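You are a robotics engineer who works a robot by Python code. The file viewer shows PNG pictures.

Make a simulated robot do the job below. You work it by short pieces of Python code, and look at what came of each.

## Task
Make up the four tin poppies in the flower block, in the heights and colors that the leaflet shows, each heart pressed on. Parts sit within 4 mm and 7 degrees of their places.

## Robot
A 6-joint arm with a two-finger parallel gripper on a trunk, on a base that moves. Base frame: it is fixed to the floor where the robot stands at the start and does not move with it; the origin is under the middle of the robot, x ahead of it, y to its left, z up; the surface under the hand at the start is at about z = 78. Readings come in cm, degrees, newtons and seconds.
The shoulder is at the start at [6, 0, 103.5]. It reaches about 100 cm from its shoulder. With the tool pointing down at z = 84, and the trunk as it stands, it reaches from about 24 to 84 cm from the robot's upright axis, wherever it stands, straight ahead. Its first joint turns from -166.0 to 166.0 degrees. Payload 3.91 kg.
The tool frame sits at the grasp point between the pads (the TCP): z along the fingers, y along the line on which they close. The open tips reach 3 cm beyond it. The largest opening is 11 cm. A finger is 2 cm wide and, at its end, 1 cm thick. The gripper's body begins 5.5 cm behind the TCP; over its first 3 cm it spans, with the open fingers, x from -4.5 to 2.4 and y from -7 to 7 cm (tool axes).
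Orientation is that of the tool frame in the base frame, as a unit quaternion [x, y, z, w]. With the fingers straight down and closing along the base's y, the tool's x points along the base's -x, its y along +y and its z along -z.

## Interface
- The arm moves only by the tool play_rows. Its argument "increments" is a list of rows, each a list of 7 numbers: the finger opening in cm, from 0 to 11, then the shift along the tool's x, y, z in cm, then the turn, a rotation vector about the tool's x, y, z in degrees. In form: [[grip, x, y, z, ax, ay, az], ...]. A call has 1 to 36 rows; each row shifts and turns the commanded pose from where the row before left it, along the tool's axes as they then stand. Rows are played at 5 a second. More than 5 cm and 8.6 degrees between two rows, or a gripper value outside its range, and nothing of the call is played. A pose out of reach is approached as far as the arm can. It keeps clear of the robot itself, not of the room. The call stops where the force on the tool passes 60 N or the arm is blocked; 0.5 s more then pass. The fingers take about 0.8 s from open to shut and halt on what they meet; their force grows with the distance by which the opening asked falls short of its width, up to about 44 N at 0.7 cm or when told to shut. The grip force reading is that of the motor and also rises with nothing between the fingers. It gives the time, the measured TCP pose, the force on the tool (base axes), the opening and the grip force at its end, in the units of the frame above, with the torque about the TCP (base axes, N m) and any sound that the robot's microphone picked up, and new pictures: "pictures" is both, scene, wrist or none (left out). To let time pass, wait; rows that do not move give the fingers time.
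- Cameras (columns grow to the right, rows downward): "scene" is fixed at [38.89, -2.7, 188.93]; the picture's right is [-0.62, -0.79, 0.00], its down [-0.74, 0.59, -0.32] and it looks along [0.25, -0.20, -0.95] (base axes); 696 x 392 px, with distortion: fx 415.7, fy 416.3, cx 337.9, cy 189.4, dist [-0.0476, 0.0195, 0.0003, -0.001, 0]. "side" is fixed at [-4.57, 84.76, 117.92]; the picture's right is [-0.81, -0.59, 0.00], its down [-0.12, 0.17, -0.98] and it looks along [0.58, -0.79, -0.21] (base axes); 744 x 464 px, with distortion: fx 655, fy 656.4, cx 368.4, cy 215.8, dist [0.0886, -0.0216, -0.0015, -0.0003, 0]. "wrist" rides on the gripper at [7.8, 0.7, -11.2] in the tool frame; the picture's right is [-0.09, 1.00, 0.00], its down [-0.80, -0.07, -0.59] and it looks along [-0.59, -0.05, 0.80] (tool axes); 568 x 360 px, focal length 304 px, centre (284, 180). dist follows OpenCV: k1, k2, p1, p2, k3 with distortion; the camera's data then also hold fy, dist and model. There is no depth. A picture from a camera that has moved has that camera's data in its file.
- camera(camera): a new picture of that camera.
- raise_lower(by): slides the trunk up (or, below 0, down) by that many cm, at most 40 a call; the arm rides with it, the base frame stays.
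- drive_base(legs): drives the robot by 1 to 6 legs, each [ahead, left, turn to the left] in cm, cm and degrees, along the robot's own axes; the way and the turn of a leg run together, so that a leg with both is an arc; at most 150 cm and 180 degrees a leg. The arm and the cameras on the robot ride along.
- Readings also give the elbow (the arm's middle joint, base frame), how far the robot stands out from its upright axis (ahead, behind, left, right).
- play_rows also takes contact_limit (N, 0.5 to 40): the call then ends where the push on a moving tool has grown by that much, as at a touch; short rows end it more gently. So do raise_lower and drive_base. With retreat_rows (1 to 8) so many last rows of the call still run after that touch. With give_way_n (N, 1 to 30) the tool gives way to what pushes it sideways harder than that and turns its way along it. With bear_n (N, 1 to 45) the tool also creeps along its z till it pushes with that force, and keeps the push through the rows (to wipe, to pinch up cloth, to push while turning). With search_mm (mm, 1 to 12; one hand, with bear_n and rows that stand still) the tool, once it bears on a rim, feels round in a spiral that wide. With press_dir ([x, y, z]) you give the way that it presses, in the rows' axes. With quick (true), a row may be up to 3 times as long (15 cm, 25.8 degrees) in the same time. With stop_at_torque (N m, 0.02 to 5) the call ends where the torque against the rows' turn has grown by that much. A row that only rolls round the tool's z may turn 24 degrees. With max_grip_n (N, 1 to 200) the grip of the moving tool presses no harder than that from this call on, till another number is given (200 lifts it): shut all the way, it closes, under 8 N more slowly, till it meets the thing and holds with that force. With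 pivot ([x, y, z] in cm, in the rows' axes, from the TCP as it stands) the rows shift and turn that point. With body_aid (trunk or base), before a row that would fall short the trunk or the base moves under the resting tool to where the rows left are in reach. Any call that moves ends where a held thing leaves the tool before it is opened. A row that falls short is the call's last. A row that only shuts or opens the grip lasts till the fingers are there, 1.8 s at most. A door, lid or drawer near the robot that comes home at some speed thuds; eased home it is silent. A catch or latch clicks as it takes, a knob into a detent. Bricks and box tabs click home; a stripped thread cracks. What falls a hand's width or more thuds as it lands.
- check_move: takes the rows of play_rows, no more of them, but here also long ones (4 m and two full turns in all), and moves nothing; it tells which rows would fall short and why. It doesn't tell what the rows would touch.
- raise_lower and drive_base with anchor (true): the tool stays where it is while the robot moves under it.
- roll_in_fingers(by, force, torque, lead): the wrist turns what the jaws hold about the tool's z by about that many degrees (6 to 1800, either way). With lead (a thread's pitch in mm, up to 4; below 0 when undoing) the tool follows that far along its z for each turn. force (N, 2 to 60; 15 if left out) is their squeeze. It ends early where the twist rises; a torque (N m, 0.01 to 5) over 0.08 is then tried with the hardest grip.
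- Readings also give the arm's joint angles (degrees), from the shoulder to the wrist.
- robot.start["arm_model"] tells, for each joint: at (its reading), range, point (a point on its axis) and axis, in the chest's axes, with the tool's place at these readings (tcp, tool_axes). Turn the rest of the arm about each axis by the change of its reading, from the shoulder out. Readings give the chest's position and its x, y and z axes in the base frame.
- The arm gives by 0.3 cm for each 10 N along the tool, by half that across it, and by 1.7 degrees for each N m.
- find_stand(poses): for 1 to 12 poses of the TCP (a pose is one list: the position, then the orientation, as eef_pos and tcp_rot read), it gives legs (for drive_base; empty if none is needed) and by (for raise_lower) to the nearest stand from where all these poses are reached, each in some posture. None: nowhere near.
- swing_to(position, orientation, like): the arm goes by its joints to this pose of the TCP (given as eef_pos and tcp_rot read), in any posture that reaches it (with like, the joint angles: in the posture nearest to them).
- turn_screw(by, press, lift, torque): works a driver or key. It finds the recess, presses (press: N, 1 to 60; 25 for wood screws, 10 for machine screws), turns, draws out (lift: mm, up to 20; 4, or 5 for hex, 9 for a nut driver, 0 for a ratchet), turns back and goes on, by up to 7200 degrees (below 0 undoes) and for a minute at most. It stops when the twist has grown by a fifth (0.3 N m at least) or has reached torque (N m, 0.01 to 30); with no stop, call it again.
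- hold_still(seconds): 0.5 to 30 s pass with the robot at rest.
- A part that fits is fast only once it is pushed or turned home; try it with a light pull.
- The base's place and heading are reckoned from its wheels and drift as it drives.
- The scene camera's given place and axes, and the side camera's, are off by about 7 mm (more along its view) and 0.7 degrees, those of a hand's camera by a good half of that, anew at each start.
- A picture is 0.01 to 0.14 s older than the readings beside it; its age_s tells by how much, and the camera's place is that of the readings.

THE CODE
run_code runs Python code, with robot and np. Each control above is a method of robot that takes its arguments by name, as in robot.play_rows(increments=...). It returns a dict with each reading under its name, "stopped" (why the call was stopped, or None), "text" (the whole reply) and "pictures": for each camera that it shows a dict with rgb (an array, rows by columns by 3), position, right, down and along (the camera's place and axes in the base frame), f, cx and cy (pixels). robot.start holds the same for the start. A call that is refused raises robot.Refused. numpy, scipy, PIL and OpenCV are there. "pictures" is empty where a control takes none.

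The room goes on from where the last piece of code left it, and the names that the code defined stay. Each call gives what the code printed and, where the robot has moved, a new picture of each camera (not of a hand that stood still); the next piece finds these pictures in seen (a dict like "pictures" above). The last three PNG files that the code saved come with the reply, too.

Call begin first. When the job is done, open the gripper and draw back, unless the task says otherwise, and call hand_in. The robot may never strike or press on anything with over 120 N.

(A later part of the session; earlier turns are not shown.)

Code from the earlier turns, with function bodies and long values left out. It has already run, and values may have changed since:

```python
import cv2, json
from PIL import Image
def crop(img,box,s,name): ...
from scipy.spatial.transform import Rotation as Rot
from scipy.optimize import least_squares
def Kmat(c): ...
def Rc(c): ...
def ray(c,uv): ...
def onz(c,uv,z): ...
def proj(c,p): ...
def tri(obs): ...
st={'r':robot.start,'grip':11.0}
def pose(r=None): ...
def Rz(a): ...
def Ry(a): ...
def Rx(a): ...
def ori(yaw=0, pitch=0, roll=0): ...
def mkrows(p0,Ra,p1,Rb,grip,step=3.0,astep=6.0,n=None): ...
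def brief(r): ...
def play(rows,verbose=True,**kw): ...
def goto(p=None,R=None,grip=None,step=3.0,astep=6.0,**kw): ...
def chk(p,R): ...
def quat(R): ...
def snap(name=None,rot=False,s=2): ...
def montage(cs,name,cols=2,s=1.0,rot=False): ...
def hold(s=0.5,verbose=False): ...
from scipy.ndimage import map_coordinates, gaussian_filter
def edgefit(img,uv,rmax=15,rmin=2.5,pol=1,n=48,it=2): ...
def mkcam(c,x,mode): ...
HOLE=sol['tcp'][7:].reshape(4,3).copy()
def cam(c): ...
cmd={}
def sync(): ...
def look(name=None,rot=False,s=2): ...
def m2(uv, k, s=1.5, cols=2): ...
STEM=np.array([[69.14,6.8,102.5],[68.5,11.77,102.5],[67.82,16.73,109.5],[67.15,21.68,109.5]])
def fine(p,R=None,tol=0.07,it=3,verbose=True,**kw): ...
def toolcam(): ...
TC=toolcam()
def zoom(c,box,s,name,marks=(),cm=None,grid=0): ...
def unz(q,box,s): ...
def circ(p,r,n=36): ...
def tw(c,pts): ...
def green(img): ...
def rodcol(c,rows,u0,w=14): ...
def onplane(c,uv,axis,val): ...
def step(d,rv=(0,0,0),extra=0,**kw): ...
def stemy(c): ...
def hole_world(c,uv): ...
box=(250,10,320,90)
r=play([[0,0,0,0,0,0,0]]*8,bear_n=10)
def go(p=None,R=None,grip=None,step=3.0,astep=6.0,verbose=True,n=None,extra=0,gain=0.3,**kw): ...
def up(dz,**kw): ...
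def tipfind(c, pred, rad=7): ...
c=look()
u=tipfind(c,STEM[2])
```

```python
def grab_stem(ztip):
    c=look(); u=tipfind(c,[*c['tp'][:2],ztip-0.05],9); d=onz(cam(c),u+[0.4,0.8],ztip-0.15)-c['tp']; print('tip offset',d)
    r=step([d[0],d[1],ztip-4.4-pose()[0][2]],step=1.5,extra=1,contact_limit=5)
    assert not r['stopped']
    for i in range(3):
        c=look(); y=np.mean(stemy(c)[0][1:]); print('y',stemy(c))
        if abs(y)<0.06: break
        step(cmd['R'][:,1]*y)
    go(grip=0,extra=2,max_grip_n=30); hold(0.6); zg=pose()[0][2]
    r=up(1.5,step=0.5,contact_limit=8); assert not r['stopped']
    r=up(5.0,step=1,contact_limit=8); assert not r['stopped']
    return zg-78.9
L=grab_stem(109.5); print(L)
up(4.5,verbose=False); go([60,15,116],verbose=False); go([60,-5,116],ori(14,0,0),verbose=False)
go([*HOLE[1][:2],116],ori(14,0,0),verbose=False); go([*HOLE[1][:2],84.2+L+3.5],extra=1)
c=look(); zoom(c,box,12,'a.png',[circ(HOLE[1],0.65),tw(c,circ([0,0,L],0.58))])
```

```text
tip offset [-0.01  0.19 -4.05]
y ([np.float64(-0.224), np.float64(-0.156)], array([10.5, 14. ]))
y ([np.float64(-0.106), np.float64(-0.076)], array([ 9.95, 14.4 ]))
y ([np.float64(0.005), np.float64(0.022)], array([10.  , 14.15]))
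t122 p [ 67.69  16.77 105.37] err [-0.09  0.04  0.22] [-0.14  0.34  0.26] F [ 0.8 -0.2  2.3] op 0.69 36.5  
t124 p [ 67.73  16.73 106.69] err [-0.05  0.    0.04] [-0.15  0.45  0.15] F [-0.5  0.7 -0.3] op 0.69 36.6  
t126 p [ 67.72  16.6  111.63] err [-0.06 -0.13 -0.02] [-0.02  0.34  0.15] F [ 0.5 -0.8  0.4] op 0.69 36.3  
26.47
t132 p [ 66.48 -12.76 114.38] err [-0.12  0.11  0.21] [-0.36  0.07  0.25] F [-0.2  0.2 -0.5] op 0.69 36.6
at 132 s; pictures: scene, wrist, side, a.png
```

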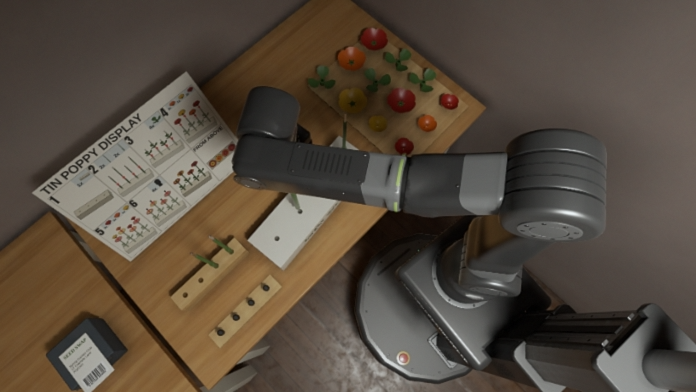

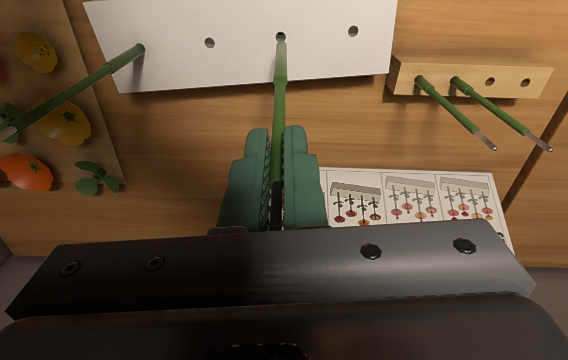

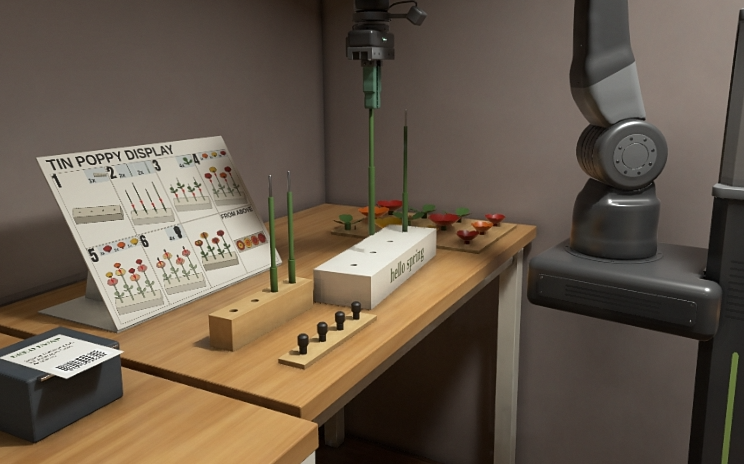

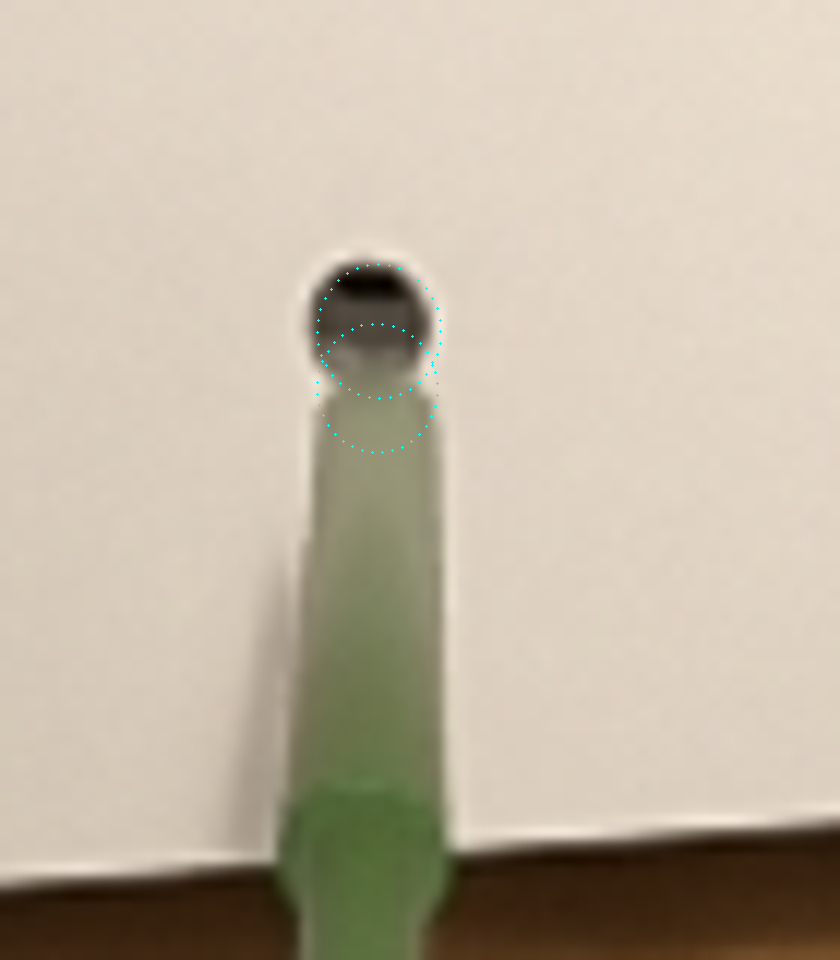

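```python
def insert_stem(c,fz,hz,L):
    Ft=onplane(TC,unz(fz,box,12),2,L); hw=hole_world(c,unz(hz,box,12)); fw=tw(c,Ft); print(Ft,hw,hw-fw)
    step([*(hw-fw)[:2],84.2+0.7-fw[2]],extra=1)
    c=look(); zoom(c,box,12,'a.png',[tw(c,circ(Ft,0.58))])
    r=up(-2.0,step=0.2,contact_limit=4)
    if r['stopped']: return False
    r=up(-3.6,step=0.2,contact_limit=5); dep=84.2-(pose()[0][2]-L); print('depth',dep)
    if dep<3.9: return False
    r=play([[0,0,0,0,0,0,0]]*8,bear_n=9); cmd['p']=pose()[0]; print('depth',84.2-(pose()[0][2]-L))
    up(0.24,verbose=False); cmd['p']=pose()[0]
    go(grip=3,extra=2); up(10,step=1.5); return True
ok=insert_stem(c,(377,424),(370,327),L); print(ok)
if ok:
    cB=look()
    go([62,0,117],ori(8,0,0),verbose=False); go([*STEM[1][:2],112],ori(8,0,0)); go([*STEM[1][:2],106.5],ori(8,0,0))
```

```text
[-0.32 -0.03 26.47] [ 66.57 -12.97  84.2 ] [-0.13 -0.15 -3.76]
t136 p [ 66.42 -12.97 109.21] err [-0.05  0.02  0.12] [-0.26  0.2   0.25] F [ 1.2 -0.4 -0.9] op 0.69 36.5  
t140 p [ 66.42 -13.01 106.36] err [-0.05 -0.02  0.87] [-0.26  0.2   0.25] F [-0.1 -0.5 -0.4] op 0.69 36.5 stopped in row 16: the force on the tool changed by as much as was ask 
depth 4.310000000000002
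t141.2 p [ 66.39 -13.03 106.34] z [-0. -0. -1.] F [-0.7  0.7  7.7] T [0.   0.04 0.  ] op 0.69 36.8 stop: None {}
depth 4.329999999999998
t143 p [ 66.4  -12.95 106.15] err [ 0.    0.07 -0.19] [-0.24  0.09  0.14] F [ 0.   0.3 -0.3] op 2.99 0.0  
t145 p [ 66.57 -12.88 116.09] err [ 0.17  0.14 -0.25] [-0.24  0.09  0.14] F [ 0.   1.  -0.2] op 2.99 0.0  
True
t150 p [ 68.55  11.67 111.77] err [ 0.05 -0.1  -0.23] [0.11 0.12 0.38] F [-0.3 -0.7  0.6] op 2.99 0.0  
t151 p [ 68.5   11.88 106.38] err [ 0.    0.11 -0.12] [0.11 0.12 0.38] F [0.1 0.8 0.1] op 2.99 0.1
at 151 s; pictures: scene, wrist, side, a.png
```

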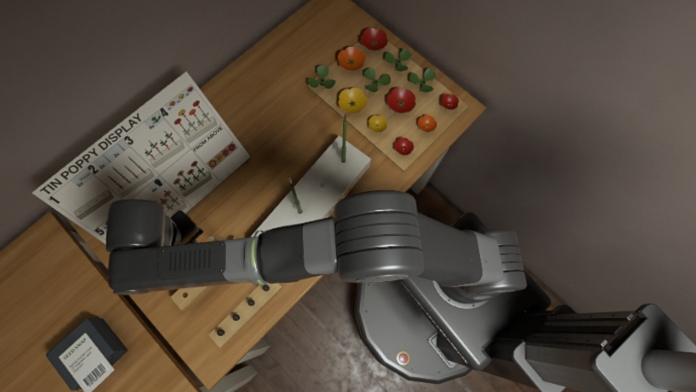

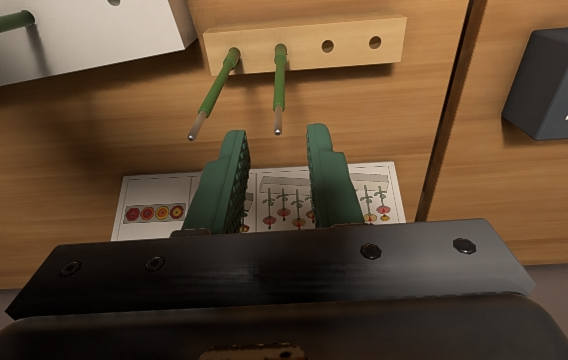

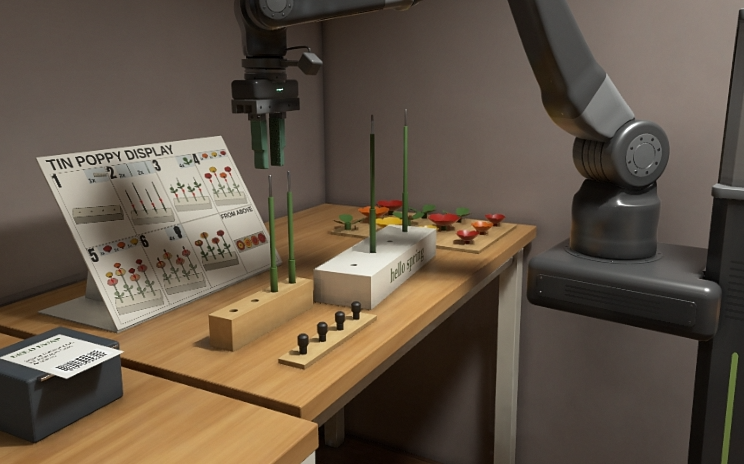

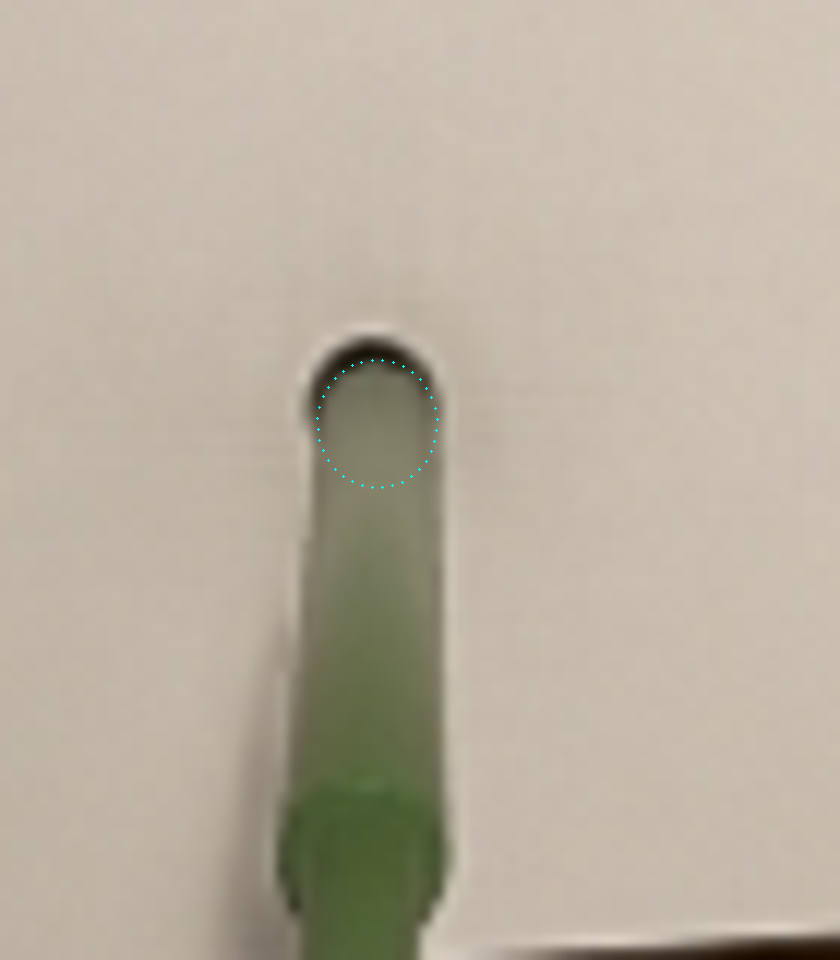

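```python
L=grab_stem(102.5); print(L)
up(5,verbose=False); go([59,11,114],verbose=False); go([58,-24.3,116],ori(14,0,0),verbose=False)
go([*HOLE[2][:2],116],ori(14,0,0),verbose=False); go([*HOLE[2][:2],84.2+L+3.0],extra=1,contact_limit=5)
box=(250,25,320,105)
c=look(); zoom(c,box,12,'a.png',[circ(HOLE[2],0.65),tw(c,circ([0,0,L],0.58))])
```

```text
tip offset [-0.    0.03 -4.05]
y ([np.float64(-0.084), np.float64(-0.083)], array([12.25, 14.2 ]))
y ([np.float64(-0.09), np.float64(-0.082)], array([12.15, 14.25]))
y ([np.float64(0.114), np.float64(0.122)], array([12.4 , 14.55]))
t160 p [68.6  11.75 98.13] err [ 0.1  -0.05 -0.04] [-0.02  0.23 -0.2 ] F [-0.7  0.2 -0.6] op 0.68 35.4  
t162 p [68.46 11.81 99.56] err [-0.04  0.01 -0.11] [-0.01  0.11 -0.2 ] F [-0.6  0.8 -1.3] op 0.68 35.7  
t164 p [ 68.35  11.75 104.49] err [-0.15 -0.05 -0.18] [-0.02  0.23 -0.2 ] F [-0.1  0.  -0.5] op 0.68 35.2  
19.22999999999999
t176 p [ 68.67 -21.9  106.32] err [-0.12 -0.21 -0.11] [-0.13  0.1   0.01] F [-0.1 -0.1 -0.8] op 0.68 35.8
at 176 s; pictures: scene, wrist, side, a.png
```

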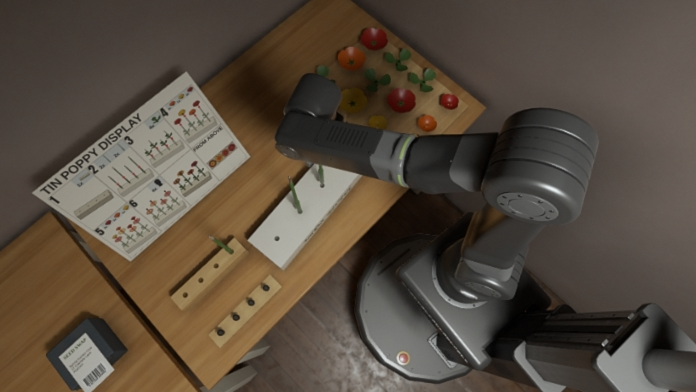

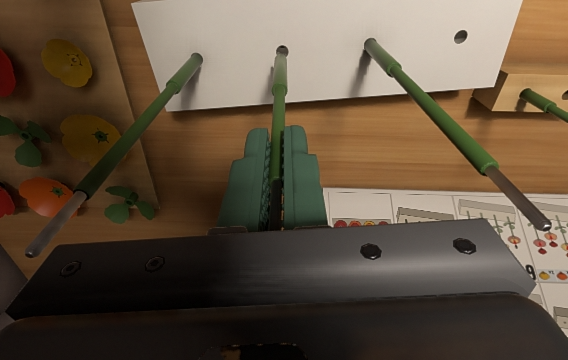

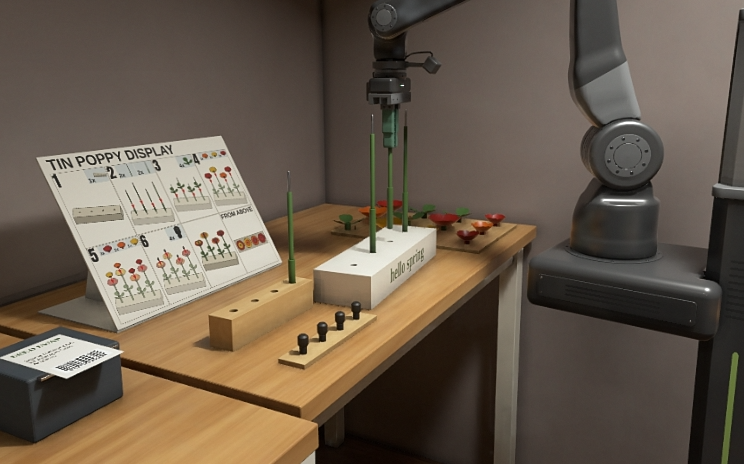

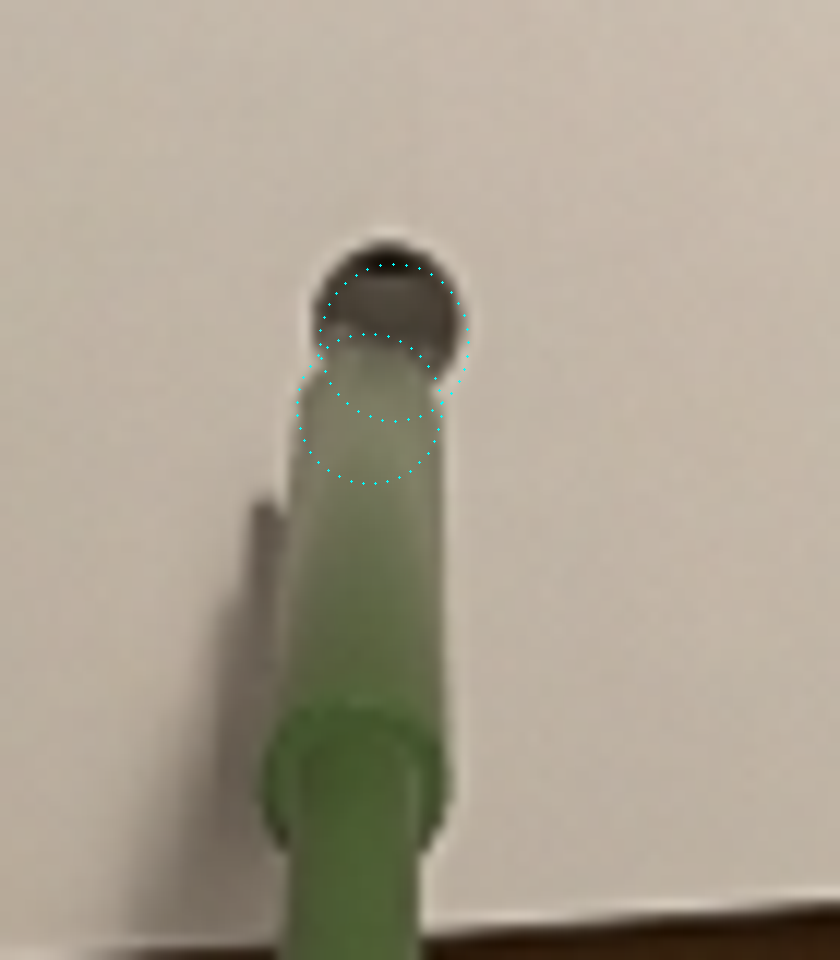

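```python
ok=insert_stem(c,(369,418),(388,320),L); print(ok)
if ok:
    cC=look(); up(8,verbose=False)
    go([*STEM[0][:2],117],ori(8,0,0),verbose=False); go([*STEM[0][:2],106.5],ori(8,0,0))
    L=grab_stem(102.5); print(L)
    up(4,verbose=False); go([*HOLE[0][:2],108.5],ori(14,0,0),verbose=False); go([*HOLE[0][:2],84.2+L+3.0],extra=1,contact_limit=5)
    c=look(); zoom(c,box,12,'b.png',[circ(HOLE[0],0.65),tw(c,circ([0,0,L],0.58))])
```

```text
[-0.07 -0.01 19.23] [ 68.61 -21.77  84.2 ] [-0.09  0.12 -2.93]
t180 p [ 68.77 -21.73 102.01] err [ 0.1  -0.08 -0.11] [-0.13  0.1   0.01] F [ 1.1  0.  -0.3] op 0.68 36.0  
t184 p [ 68.75 -21.59  99.15] err [0.08 0.06 0.63] [-0.01  0.11  0.01] F [-0.6 -1.1  0.1] op 0.68 35.3 stopped in row 17: the force on the tool changed by as much as was ask 
depth 4.279999999999987
t185.8 p [ 68.78 -21.58  99.14] z [-0. -0. -1.] F [-1.6 -1.1  8.6] T [-0.14  0.19  0.01] op 0.68 35.8 stop: None {}
depth 4.289999999999992
t187 p [ 69.01 -21.55  99.16] err [0.21 0.02 0.01] [-0.13  0.1  -0.11] F [-0.4  0.4  0.5] op 2.97 0.0  
t189 p [ 68.7  -21.65 109.17] err [-0.1  -0.08  0.02] [-0.13  0.1  -0.11] F [-0.2 -0.5 -0.5] op 2.97 0.0  
True
t195 p [ 69.3    6.9  106.48] err [ 0.16  0.1  -0.02] [-0.11 -0.01  0.02] F [0.5 0.  1.1] op 2.97 0.1  
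tip offset [-0.15 -0.03 -4.14]
y ([np.float64(0.106), np.float64(0.107)], array([12.25, 13.95]))
y ([np.float64(0.016), np.float64(0.009)], array([11.85, 14.1 ]))
t203 p [69.01  6.87 98.14] err [0.04 0.02 0.01] [ 0.01 -0.11  0.02] F [ 0.3 -0.3  1.2] op 0.66 37.0  
t204 p [68.95  6.78 99.57] err [-0.02 -0.07 -0.06] [ 0.01 -0.11  0.02] F [-0.3 -0.3 -0.7] op 0.66 37.2  
t207 p [ 69.02   7.07 104.58] err [ 0.05  0.22 -0.05] [ 0.01 -0.11  0.02] F [ 1.1  1.1 -0.5] op 0.66 37.7  
19.239999999999995
t210 p [ 64.46  -4.18 106.42] err [ 0.06 -0.08 -0.02] [-0.03 -0.05  0.1 ] F [ 0.4 -0.9 -1.1] op 0.66 37.1
at 211 s; pictures: scene, wrist, side, a.png, b.png
```

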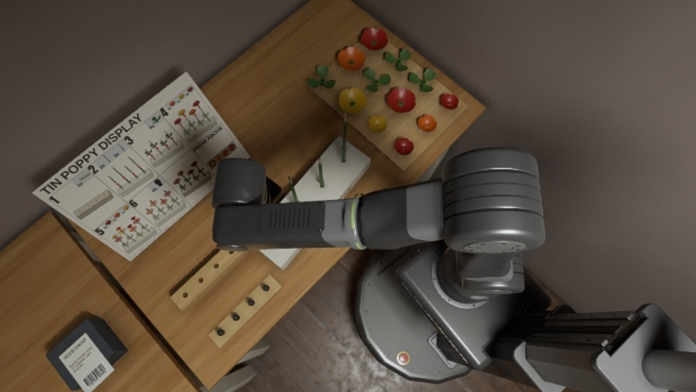

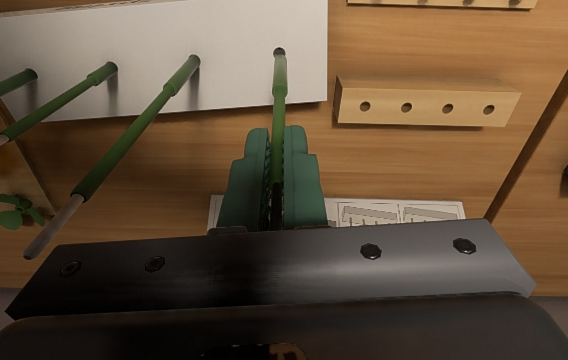

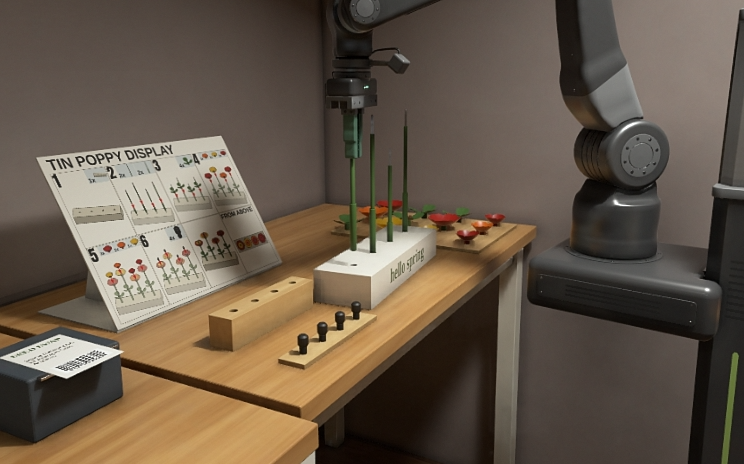

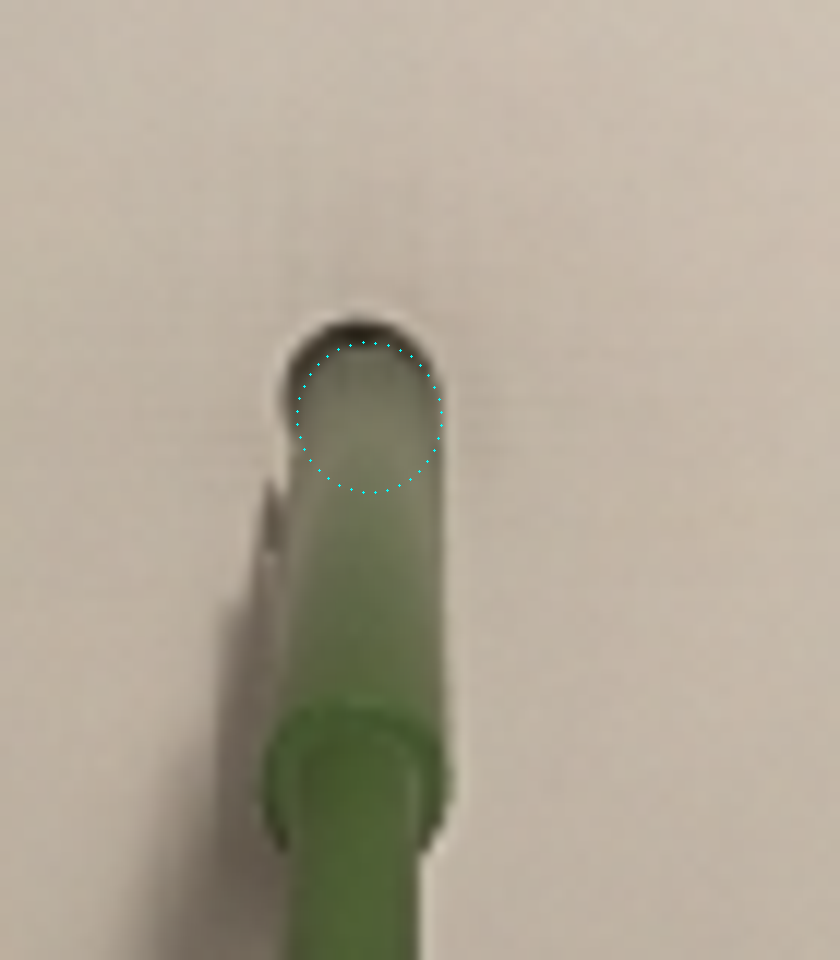

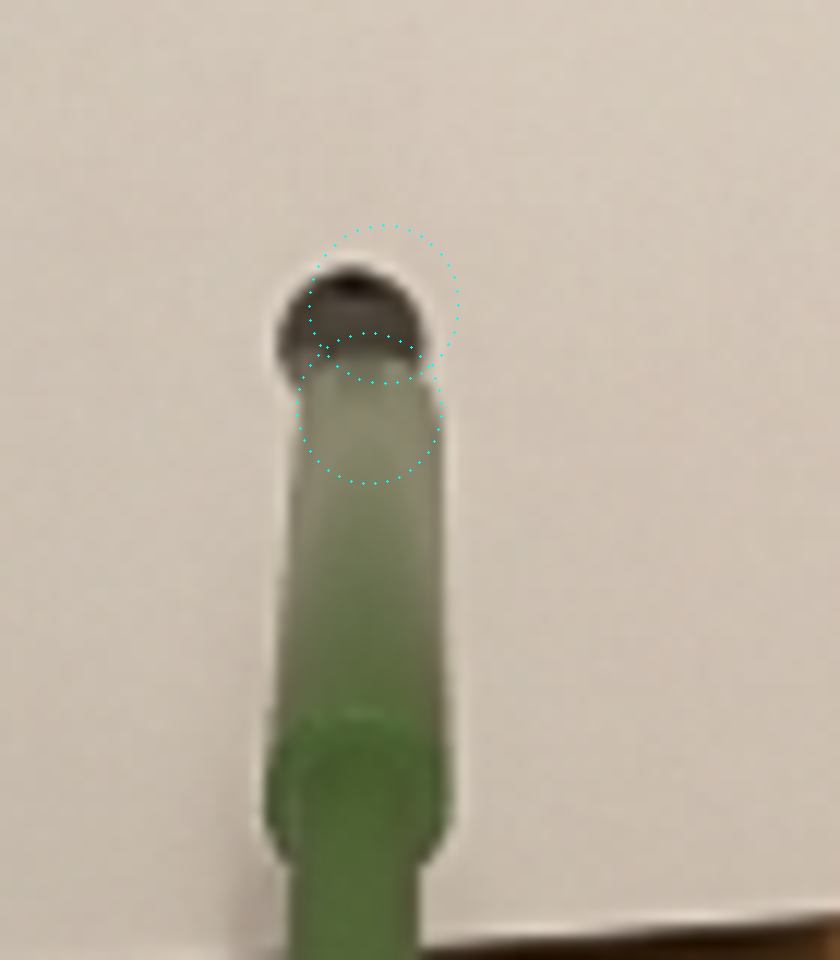

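```python
ok=insert_stem(c,(370,425),(351,344),L); print(ok)
if ok:
    cD=look(); up(9,verbose=False); go(grip=11,verbose=False)
    go([72,-50,118],ori(7,0,0),verbose=False)
    TV=[]
    for p,R in [([70,-55,103],ori(7,0,0)),([80,-55,97],ori(7,0,0)),([92,-55,97],ori(7,0,0)),([88,-52,97],ori(-60,0,0))]:
        print(chk(p,R)); go(p,R); TV.append(look())
    montage(TV,'b.png',2,1.5)
```

```text
[-0.12 -0.   19.24] [64.77 -4.33 84.2 ] [ 0.14 -0.18 -3.02]
t214 p [ 64.54  -4.37 102.18] err [ 0.02 -0.1   0.05] [-0.06  0.18 -0.02] F [-0.6  0.  -1. ] op 0.66 37.2  
t218 p [64.66 -4.3  99.25] err [ 0.14 -0.03  0.72] [-0.16  0.05 -0.02] F [-0.1 -0.6  0.4] op 0.66 37.5 stopped in row 16: the force on the tool changed by as much as was ask 
depth 4.189999999999998
t219.8 p [64.63 -4.35 99.24] z [ 0.  0. -1.] F [-0.1 -0.2  8.2] T [-0.01  0.03  0.  ] op 0.66 37.7 stop: None {}
depth 4.200000000000003
t221 p [64.47 -4.34 99.23] err [-0.16 -0.02 -0.02] [-0.16  0.05 -0.02] F [-0.7 -0.5 -0.8] op 2.98 0.0  
t224 p [ 64.56  -4.38 109.16] err [-0.07 -0.06 -0.09] [-0.16  0.05 -0.02] F [ 0.1 -0.2  0.6] op 2.98 0.0  
True
every row is in reach
t233 p [ 69.98 -54.83 103.04] err [-0.02  0.17  0.04] [ 0.23  0.01 -0.23] F [-0.3 -0.1 -0.1] op 10.97 0.1  
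every row is in reach
t234 p [ 79.95 -55.01  96.98] err [-0.05 -0.01 -0.02] [ 0.23  0.01 -0.23] F [-0.1  0.1  0.3] op 10.97 0.0  
every row is in reach
t236 p [ 91.97 -54.85  97.14] err [-0.03  0.15  0.14] [ 0.22  0.13 -0.23] F [-0.4 -0.7  0.6] op 10.97 0.0  
every row is in reach
t240 p [ 88.11 -52.03  96.96] err [ 0.11 -0.03 -0.04] [ 0.27  0.24 -0.16] F [0.3 0.7 0.3] op 10.97 0.1
at 240 s; pictures: scene, wrist, side, a.png, b.png
```

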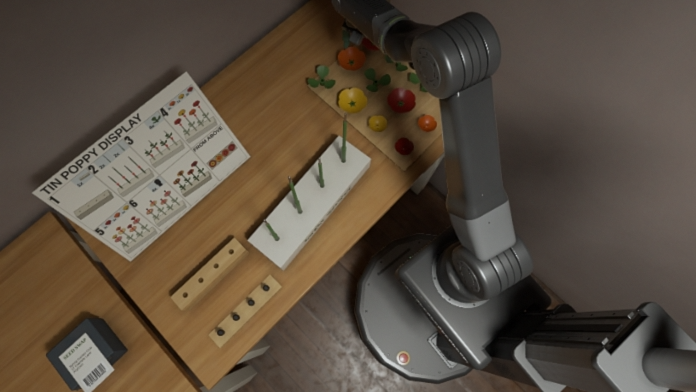

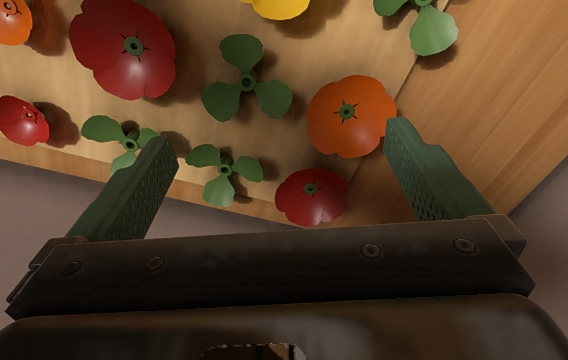

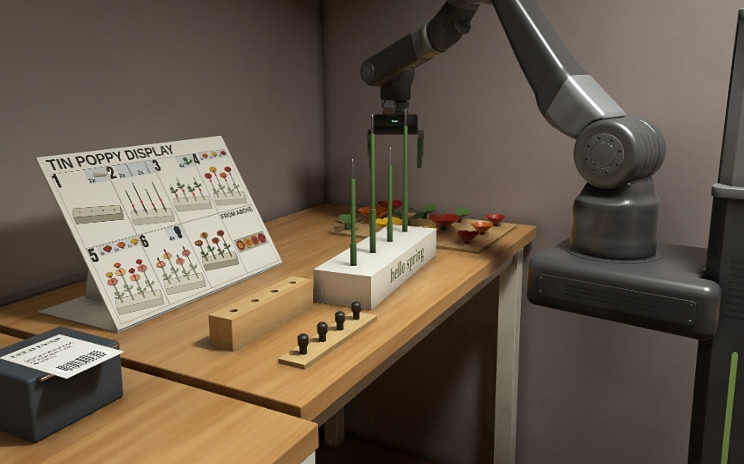

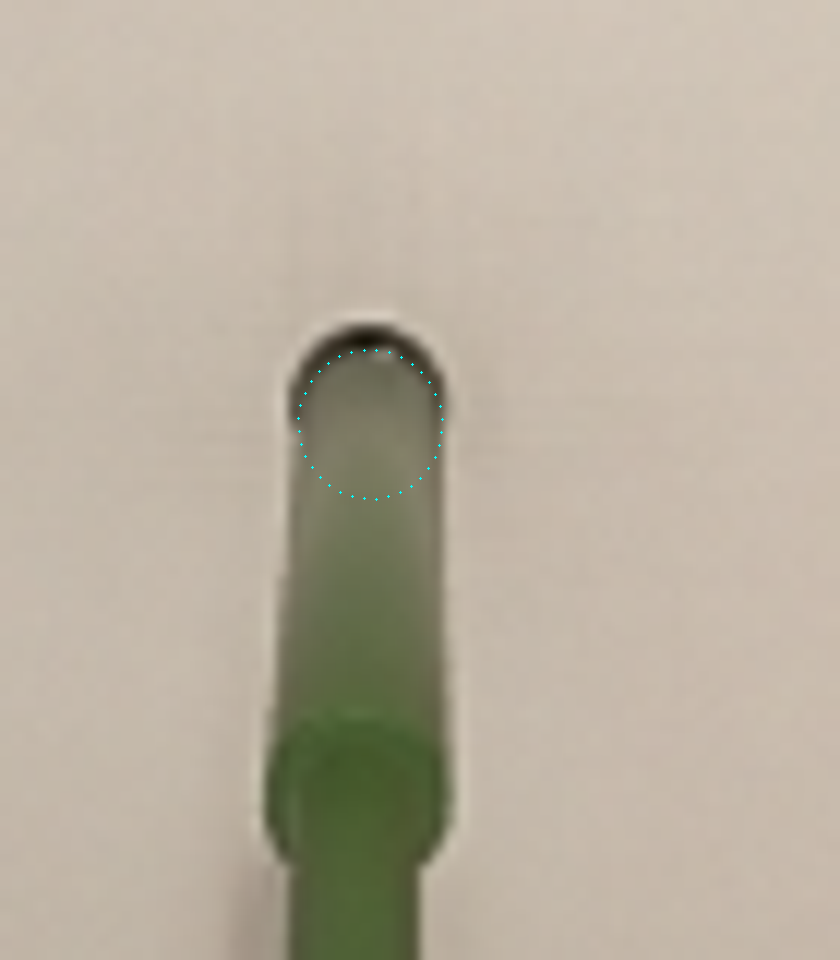

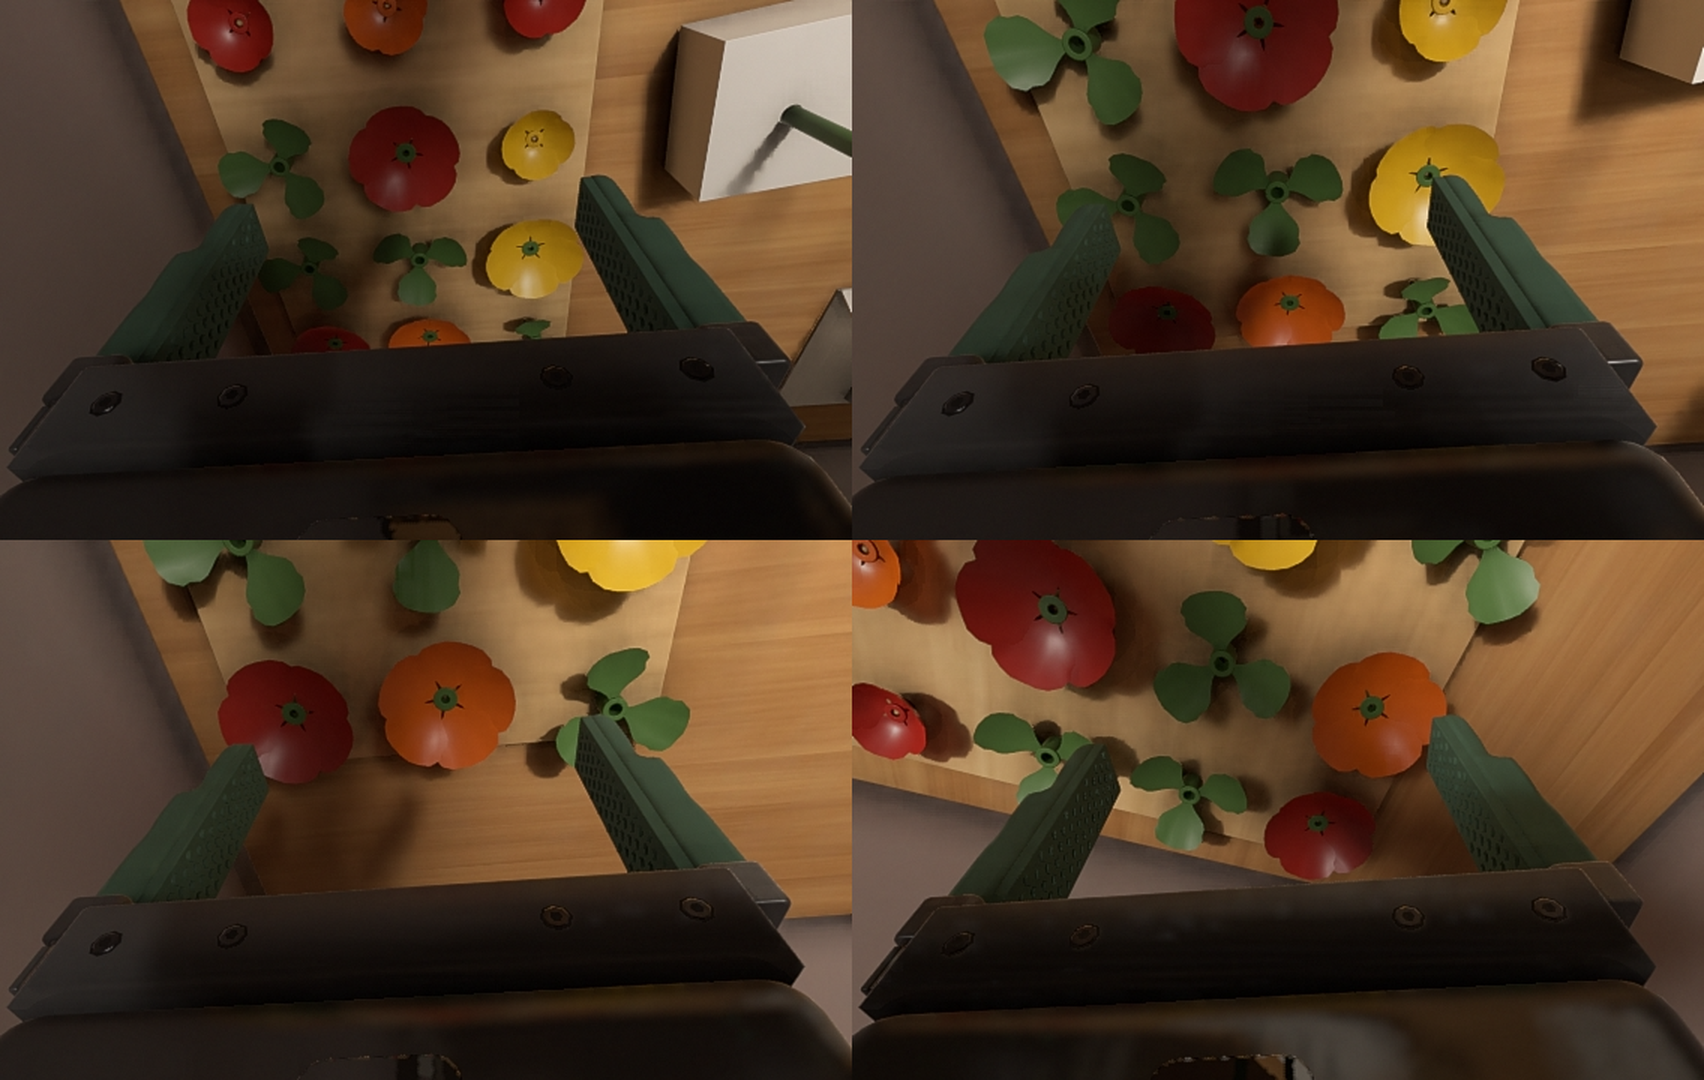

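```python
ob={'L3':{0:(419,260),1:(1277,192),3:(1221,663)},'L1':{0:(309,268),1:(1128,205),3:(1189,795)},'L4':{0:(279,167),1:(1076,44),3:(1047,756)},'L2':{1:(1427,311),2:(615,708)},
'R2':{0:(406,153),1:(1258,22),3:(1052,609)},'O':{0:(430,336),1:(1291,302),2:(445,699),3:(1371,708)},'R1':{0:(335,344),1:(1167,312),2:(293,713),3:(1318,824)},'Y':{0:(530,248),1:(1428,175)},
'y':{0:(534,139),1:(1441,2)},'o':{0:(387,6),3:(863,548)},'r1':{0:(240,22),3:(897,712)}}
PART={}
for n,d in ob.items():
    p,e=tri([(cam(TV[k]),m2(uv,k)) for k,uv in d.items()]); PART[n]=p; print(n,p,e)
LV=[]
p=PART['L3']
for dp,R in [([0,0,7],ori(7,0,0)),([-1.5,0,6.5],ori(7,30,0)),([1,0,7],ori(7,-20,0))]:
    go(p+dp,R); LV.append(look())
ims=[zoom(c,(180,0,390,190),4,None) for c in LV]
Image.fromarray(np.hstack(ims[:2])).save('a.png'); Image.fromarray(ims[2]).save('b.png')
```

```text
L3 [ 85.78 -54.46  80.7 ] [array([-0.3,  0.5]), array([ 0.1, -0.7]), array([ 0.1, -0.4])]
L1 [ 87.16 -64.58  80.6 ] [array([-0.5,  0.8]), array([ 0.1, -0.8]), array([ 0.1, -0.6])]
L4 [ 77.22 -65.8   80.64] [array([-0.6,  0.4]), array([ 1.1, -0.8]), array([0.2, 0.3])]
L2 [ 95.6  -42.28  81.09] [array([-0.7, -0.2]), array([0.9, 0.2])]
R2 [ 75.84 -55.83  80.35] [array([-0.9,  0.5]), array([ 0.6, -0.5]), array([ 0. , -0.8])]
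O [ 95.69 -53.08  80.31] [array([-0.6,  0.6]), array([-0.8, -0.4]), array([ 1.1, -0.1]), array([ 0.2, -0.9])]
R1 [ 97.05 -63.03  80.41] [array([-0.6,  0.3]), array([-0. , -0.2]), array([0.9, 0.6]), array([-0.4, -0.4])]
Y [ 84.75 -44.26  79.61] [array([0.1, 0. ]), array([-0.1, -0. ])]
y [ 74.69 -45.69  79.16] [array([-0.6, -0.2]), array([0.9, 0.3])]
o [ 65.89 -57.18  80.04] [array([-0.7,  0.4]), array([-0.4, -1.1])]
r1 [ 67.25 -67.15  79.8 ] [array([-1.1,  0.7]), array([-0.3, -1.3])]
t243 p [ 85.82 -54.55  87.74] err [ 0.04 -0.09  0.04] [ 0.01 -0.11  0.11] F [ 0.5 -0.9  0.3] op 10.97 0.0  
t245 p [ 84.3  -54.46  87.16] err [ 0.02  0.   -0.04] [ 0.03 -0.19  0.01] F [ 0.2 -0.4  0.2] op 10.97 0.1  
t248 p [ 86.83 -54.32  87.69] err [ 0.05  0.14 -0.01] [-0.05 -0.04 -0.01] F [ 0.  -0.2  0.1] op 10.97 0.1
at 248 s; pictures: scene, wrist, side, a.png, b.png
```

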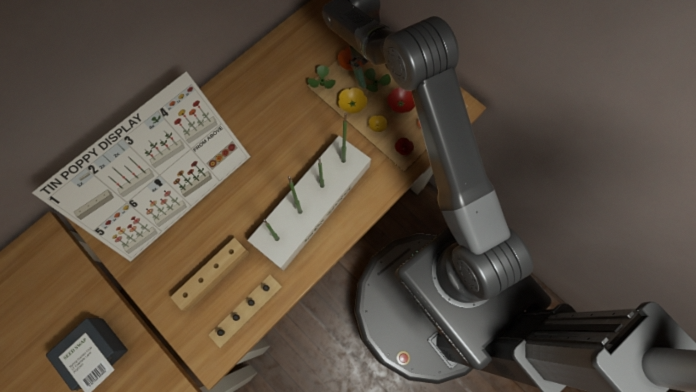

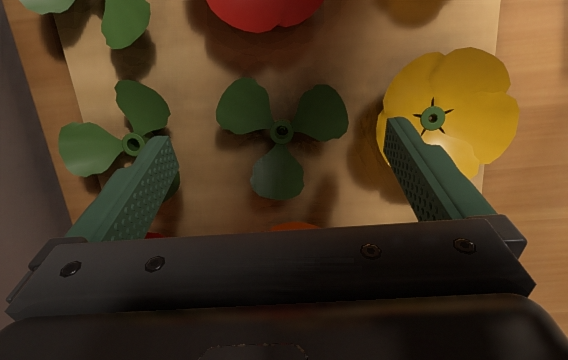

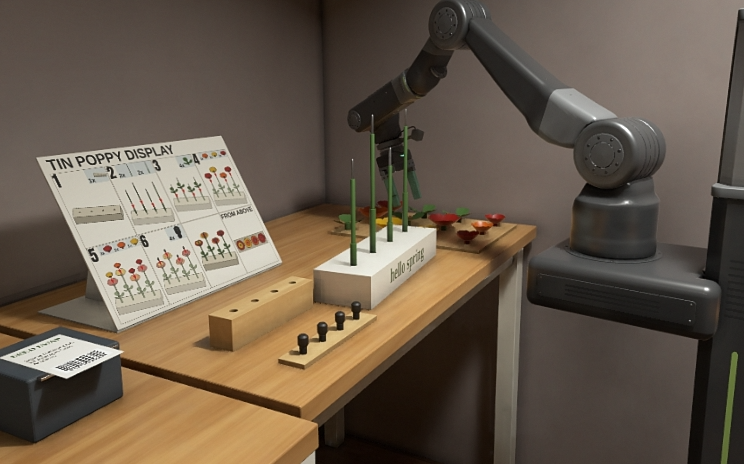

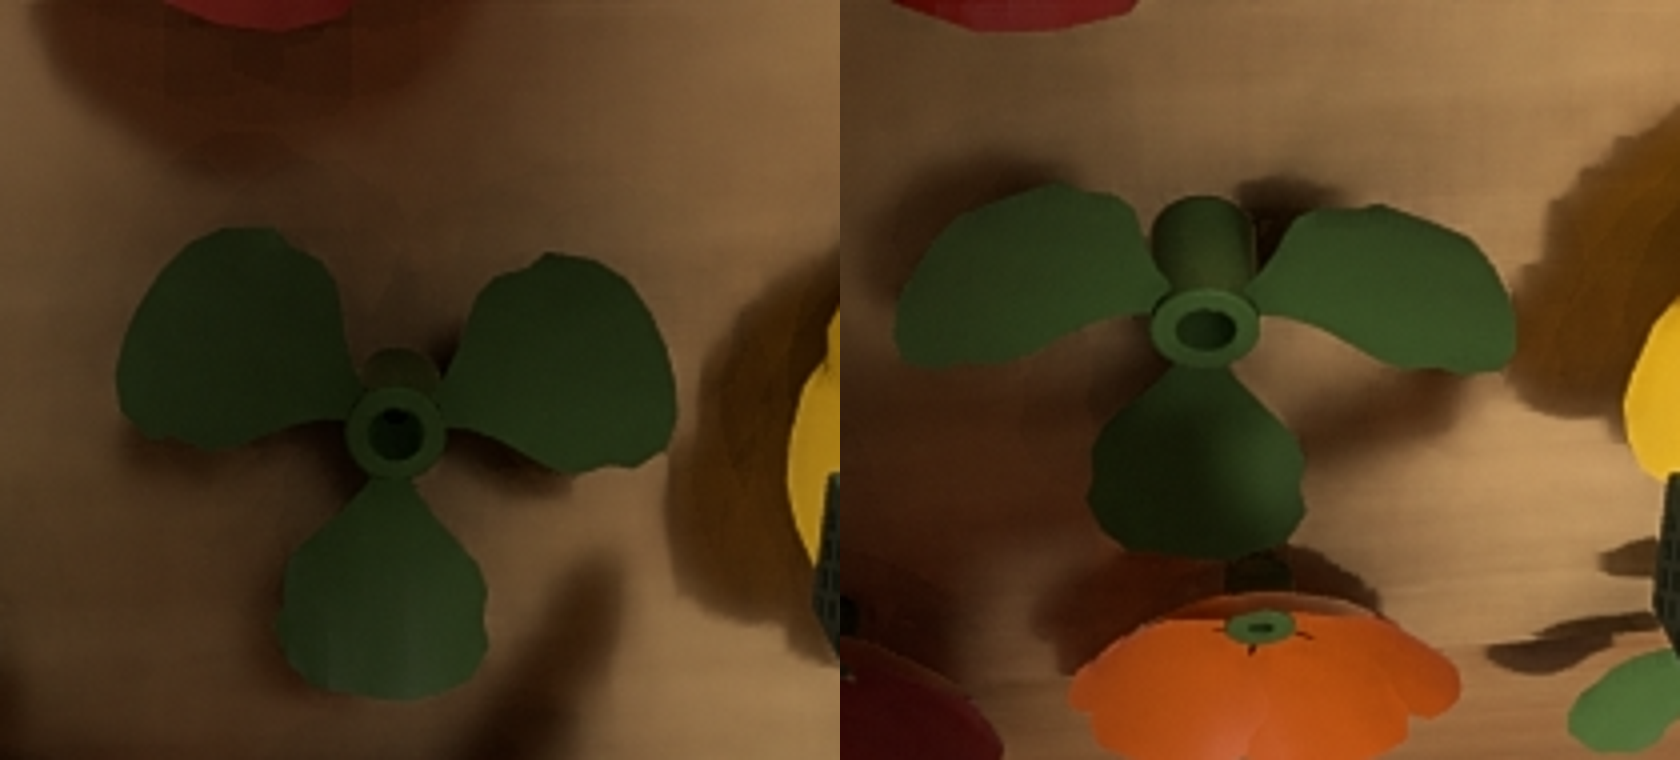

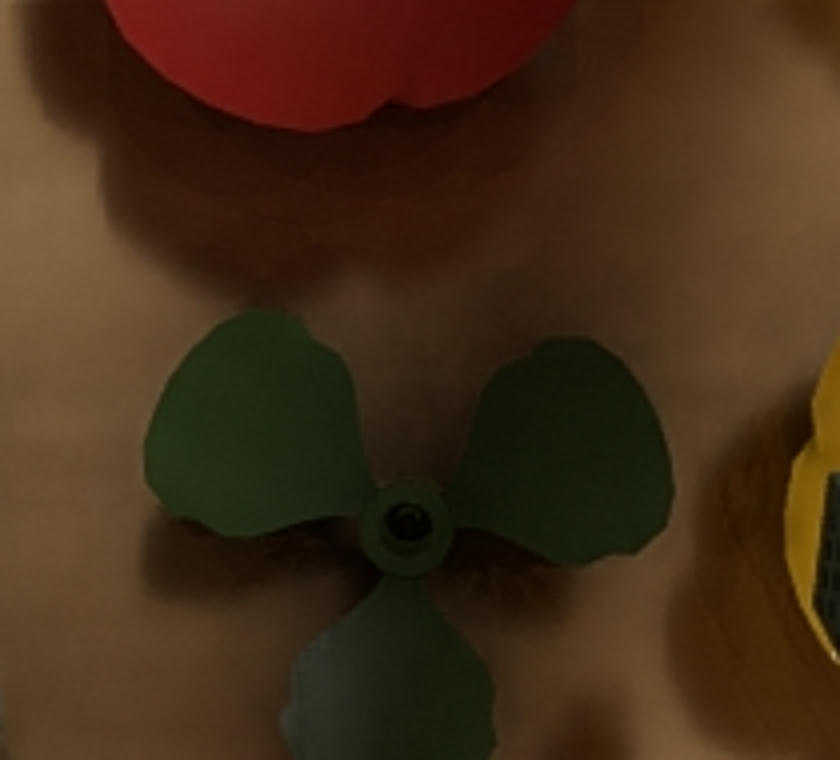

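```python
bx=(180,0,390,190)
def t3(a): return tri([(cam(LV[k]),unz(np.array(q)-[840*(k==1),0],bx,4)) for k,q in enumerate(a) if q is not None])
hub,e=t3([(396,433),(1205,329),(408,527)]); print('hub',hub,e)
for a in [[(548,253),(1378,205),None],[(636,467),(1497,372),(632,553)],[(570,474),(1430,371),(578,565)],[(277,229),(1055,184),(292,313)],[(215,450),(990,366),(235,538)],[(135,428),(908,362),(168,514)]]:
    p,e=t3(a); d=p-hub; print(d,np.hypot(*d[:2]).round(2),e)
c=LV[0]
for a,b in [((346,432),(446,434)),((368,433),(424,433))]: print('dia',np.linalg.norm(onz(cam(c),unz(a,bx,4),hub[2])-onz(cam(c),unz(b,bx,4),hub[2])))
def topview(c,ctr,zf,R=6,res=0.025):
    g=np.arange(-R,R,res); xx,yy=np.meshgrid(-g,-g,indexing='ij')  # up=+x, left=+y
    pts=np.c_[xx.ravel()+ctr[0],yy.ravel()+ctr[1],ctr[2]+zf(np.hypot(xx,yy).ravel())]
    k=cam(c); q=(pts-k['position'])@Rc(k); u=(q[:,0]/q[:,2]*k['f']+k['cx']).reshape(xx.shape).astype(np.float32); v=(q[:,1]/q[:,2]*k['f']+k['cy']).reshape(xx.shape).astype(np.float32)
    return cv2.remap(c['rgb'],u,v,cv2.INTER_CUBIC)
def lm(im): return np.clip((green(im)+5)/25,0,1)
def cost(x):
    zf=lambda r: np.where(r<0.8,0,x[0]+x[1]*(r-0.8)+x[2]*(r-0.8)**2)
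    M=[gaussian_filter(lm(topview(c,hub,zf,5,0.05)),1) for c in LV]; g=np.arange(-5,5,0.05); m=np.hypot(*np.meshgrid(g,g)); m=(m>1.6)&(m<4.9)
    return np.r_[(M[0]-M[1])[m],(M[0]-M[2])[m]]
s=least_squares(cost,[-0.2,0.4,0.01],diff_step=0.05); print(s.x); xl=s.x
zleaf=lambda r: np.where(r<0.8,0,xl[0]+xl[1]*(r-0.8)+xl[2]*(r-0.8)**2)
print(zleaf(np.array([1,2,3,4,4.4])))
ims=[topview(c,hub,zleaf) for c in LV]
for im in ims:
    for r_ in (1,2,3,4,5): cv2.circle(im,(240,240),40*r_,(255,255,0),1)
Image.fromarray(np.clip(np.hstack(ims)*1.5,0,255).astype(np.uint8)).save('a.png')
for z in (78.6,78.8,79.0): print(z,proj(cam(LV[1]),circ([*hub[:2],z],0.8)).min(0), unz((1203-840,196),bx,4))
```

```text
hub [ 85.89 -54.45  80.5 ] [array([0.7, 0.5]), array([ 0.8, -0.3]), array([-1.3, -0.3])]
[-3.19  2.    0.94] 3.77 [array([-0.2,  0. ]), array([ 0.2, -0. ])]
[0.08 3.92 0.74] 3.92 [array([2.4, 0.4]), array([-5.5,  0. ]), array([ 2.6, -0.9])]
[0.37 3.01 0.48] 3.04 [array([3.6, 0.6]), array([-5.3,  0. ]), array([ 1.3, -0.9])]
[-3.3  -1.85  0.76] 3.78 [array([-0.6,  0.3]), array([ 1.1, -0.2]), array([-0.3, -0.2])]
[ 0.24 -2.96  0.46] 2.96 [array([-0.6,  0.8]), array([ 4.1, -0.8]), array([-3.1, -0.8])]
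[-0.16 -4.06  0.71] 4.06 [array([0.7, 1.4]), array([ 3.8, -1. ]), array([-4. , -1.2])]
dia 1.6186857625232274
dia 0.9064614494154062
[-0.75  0.53  0.  ]
[-0.64 -0.1   0.45  1.01  1.24]
78.6 [257.84  46.96] [270.38  48.62]
78.8 [257.86  49.46] [270.38  48.62]
79.0 [257.89  51.99] [270.38  48.62]
at 248 s; pictures: a.png
```

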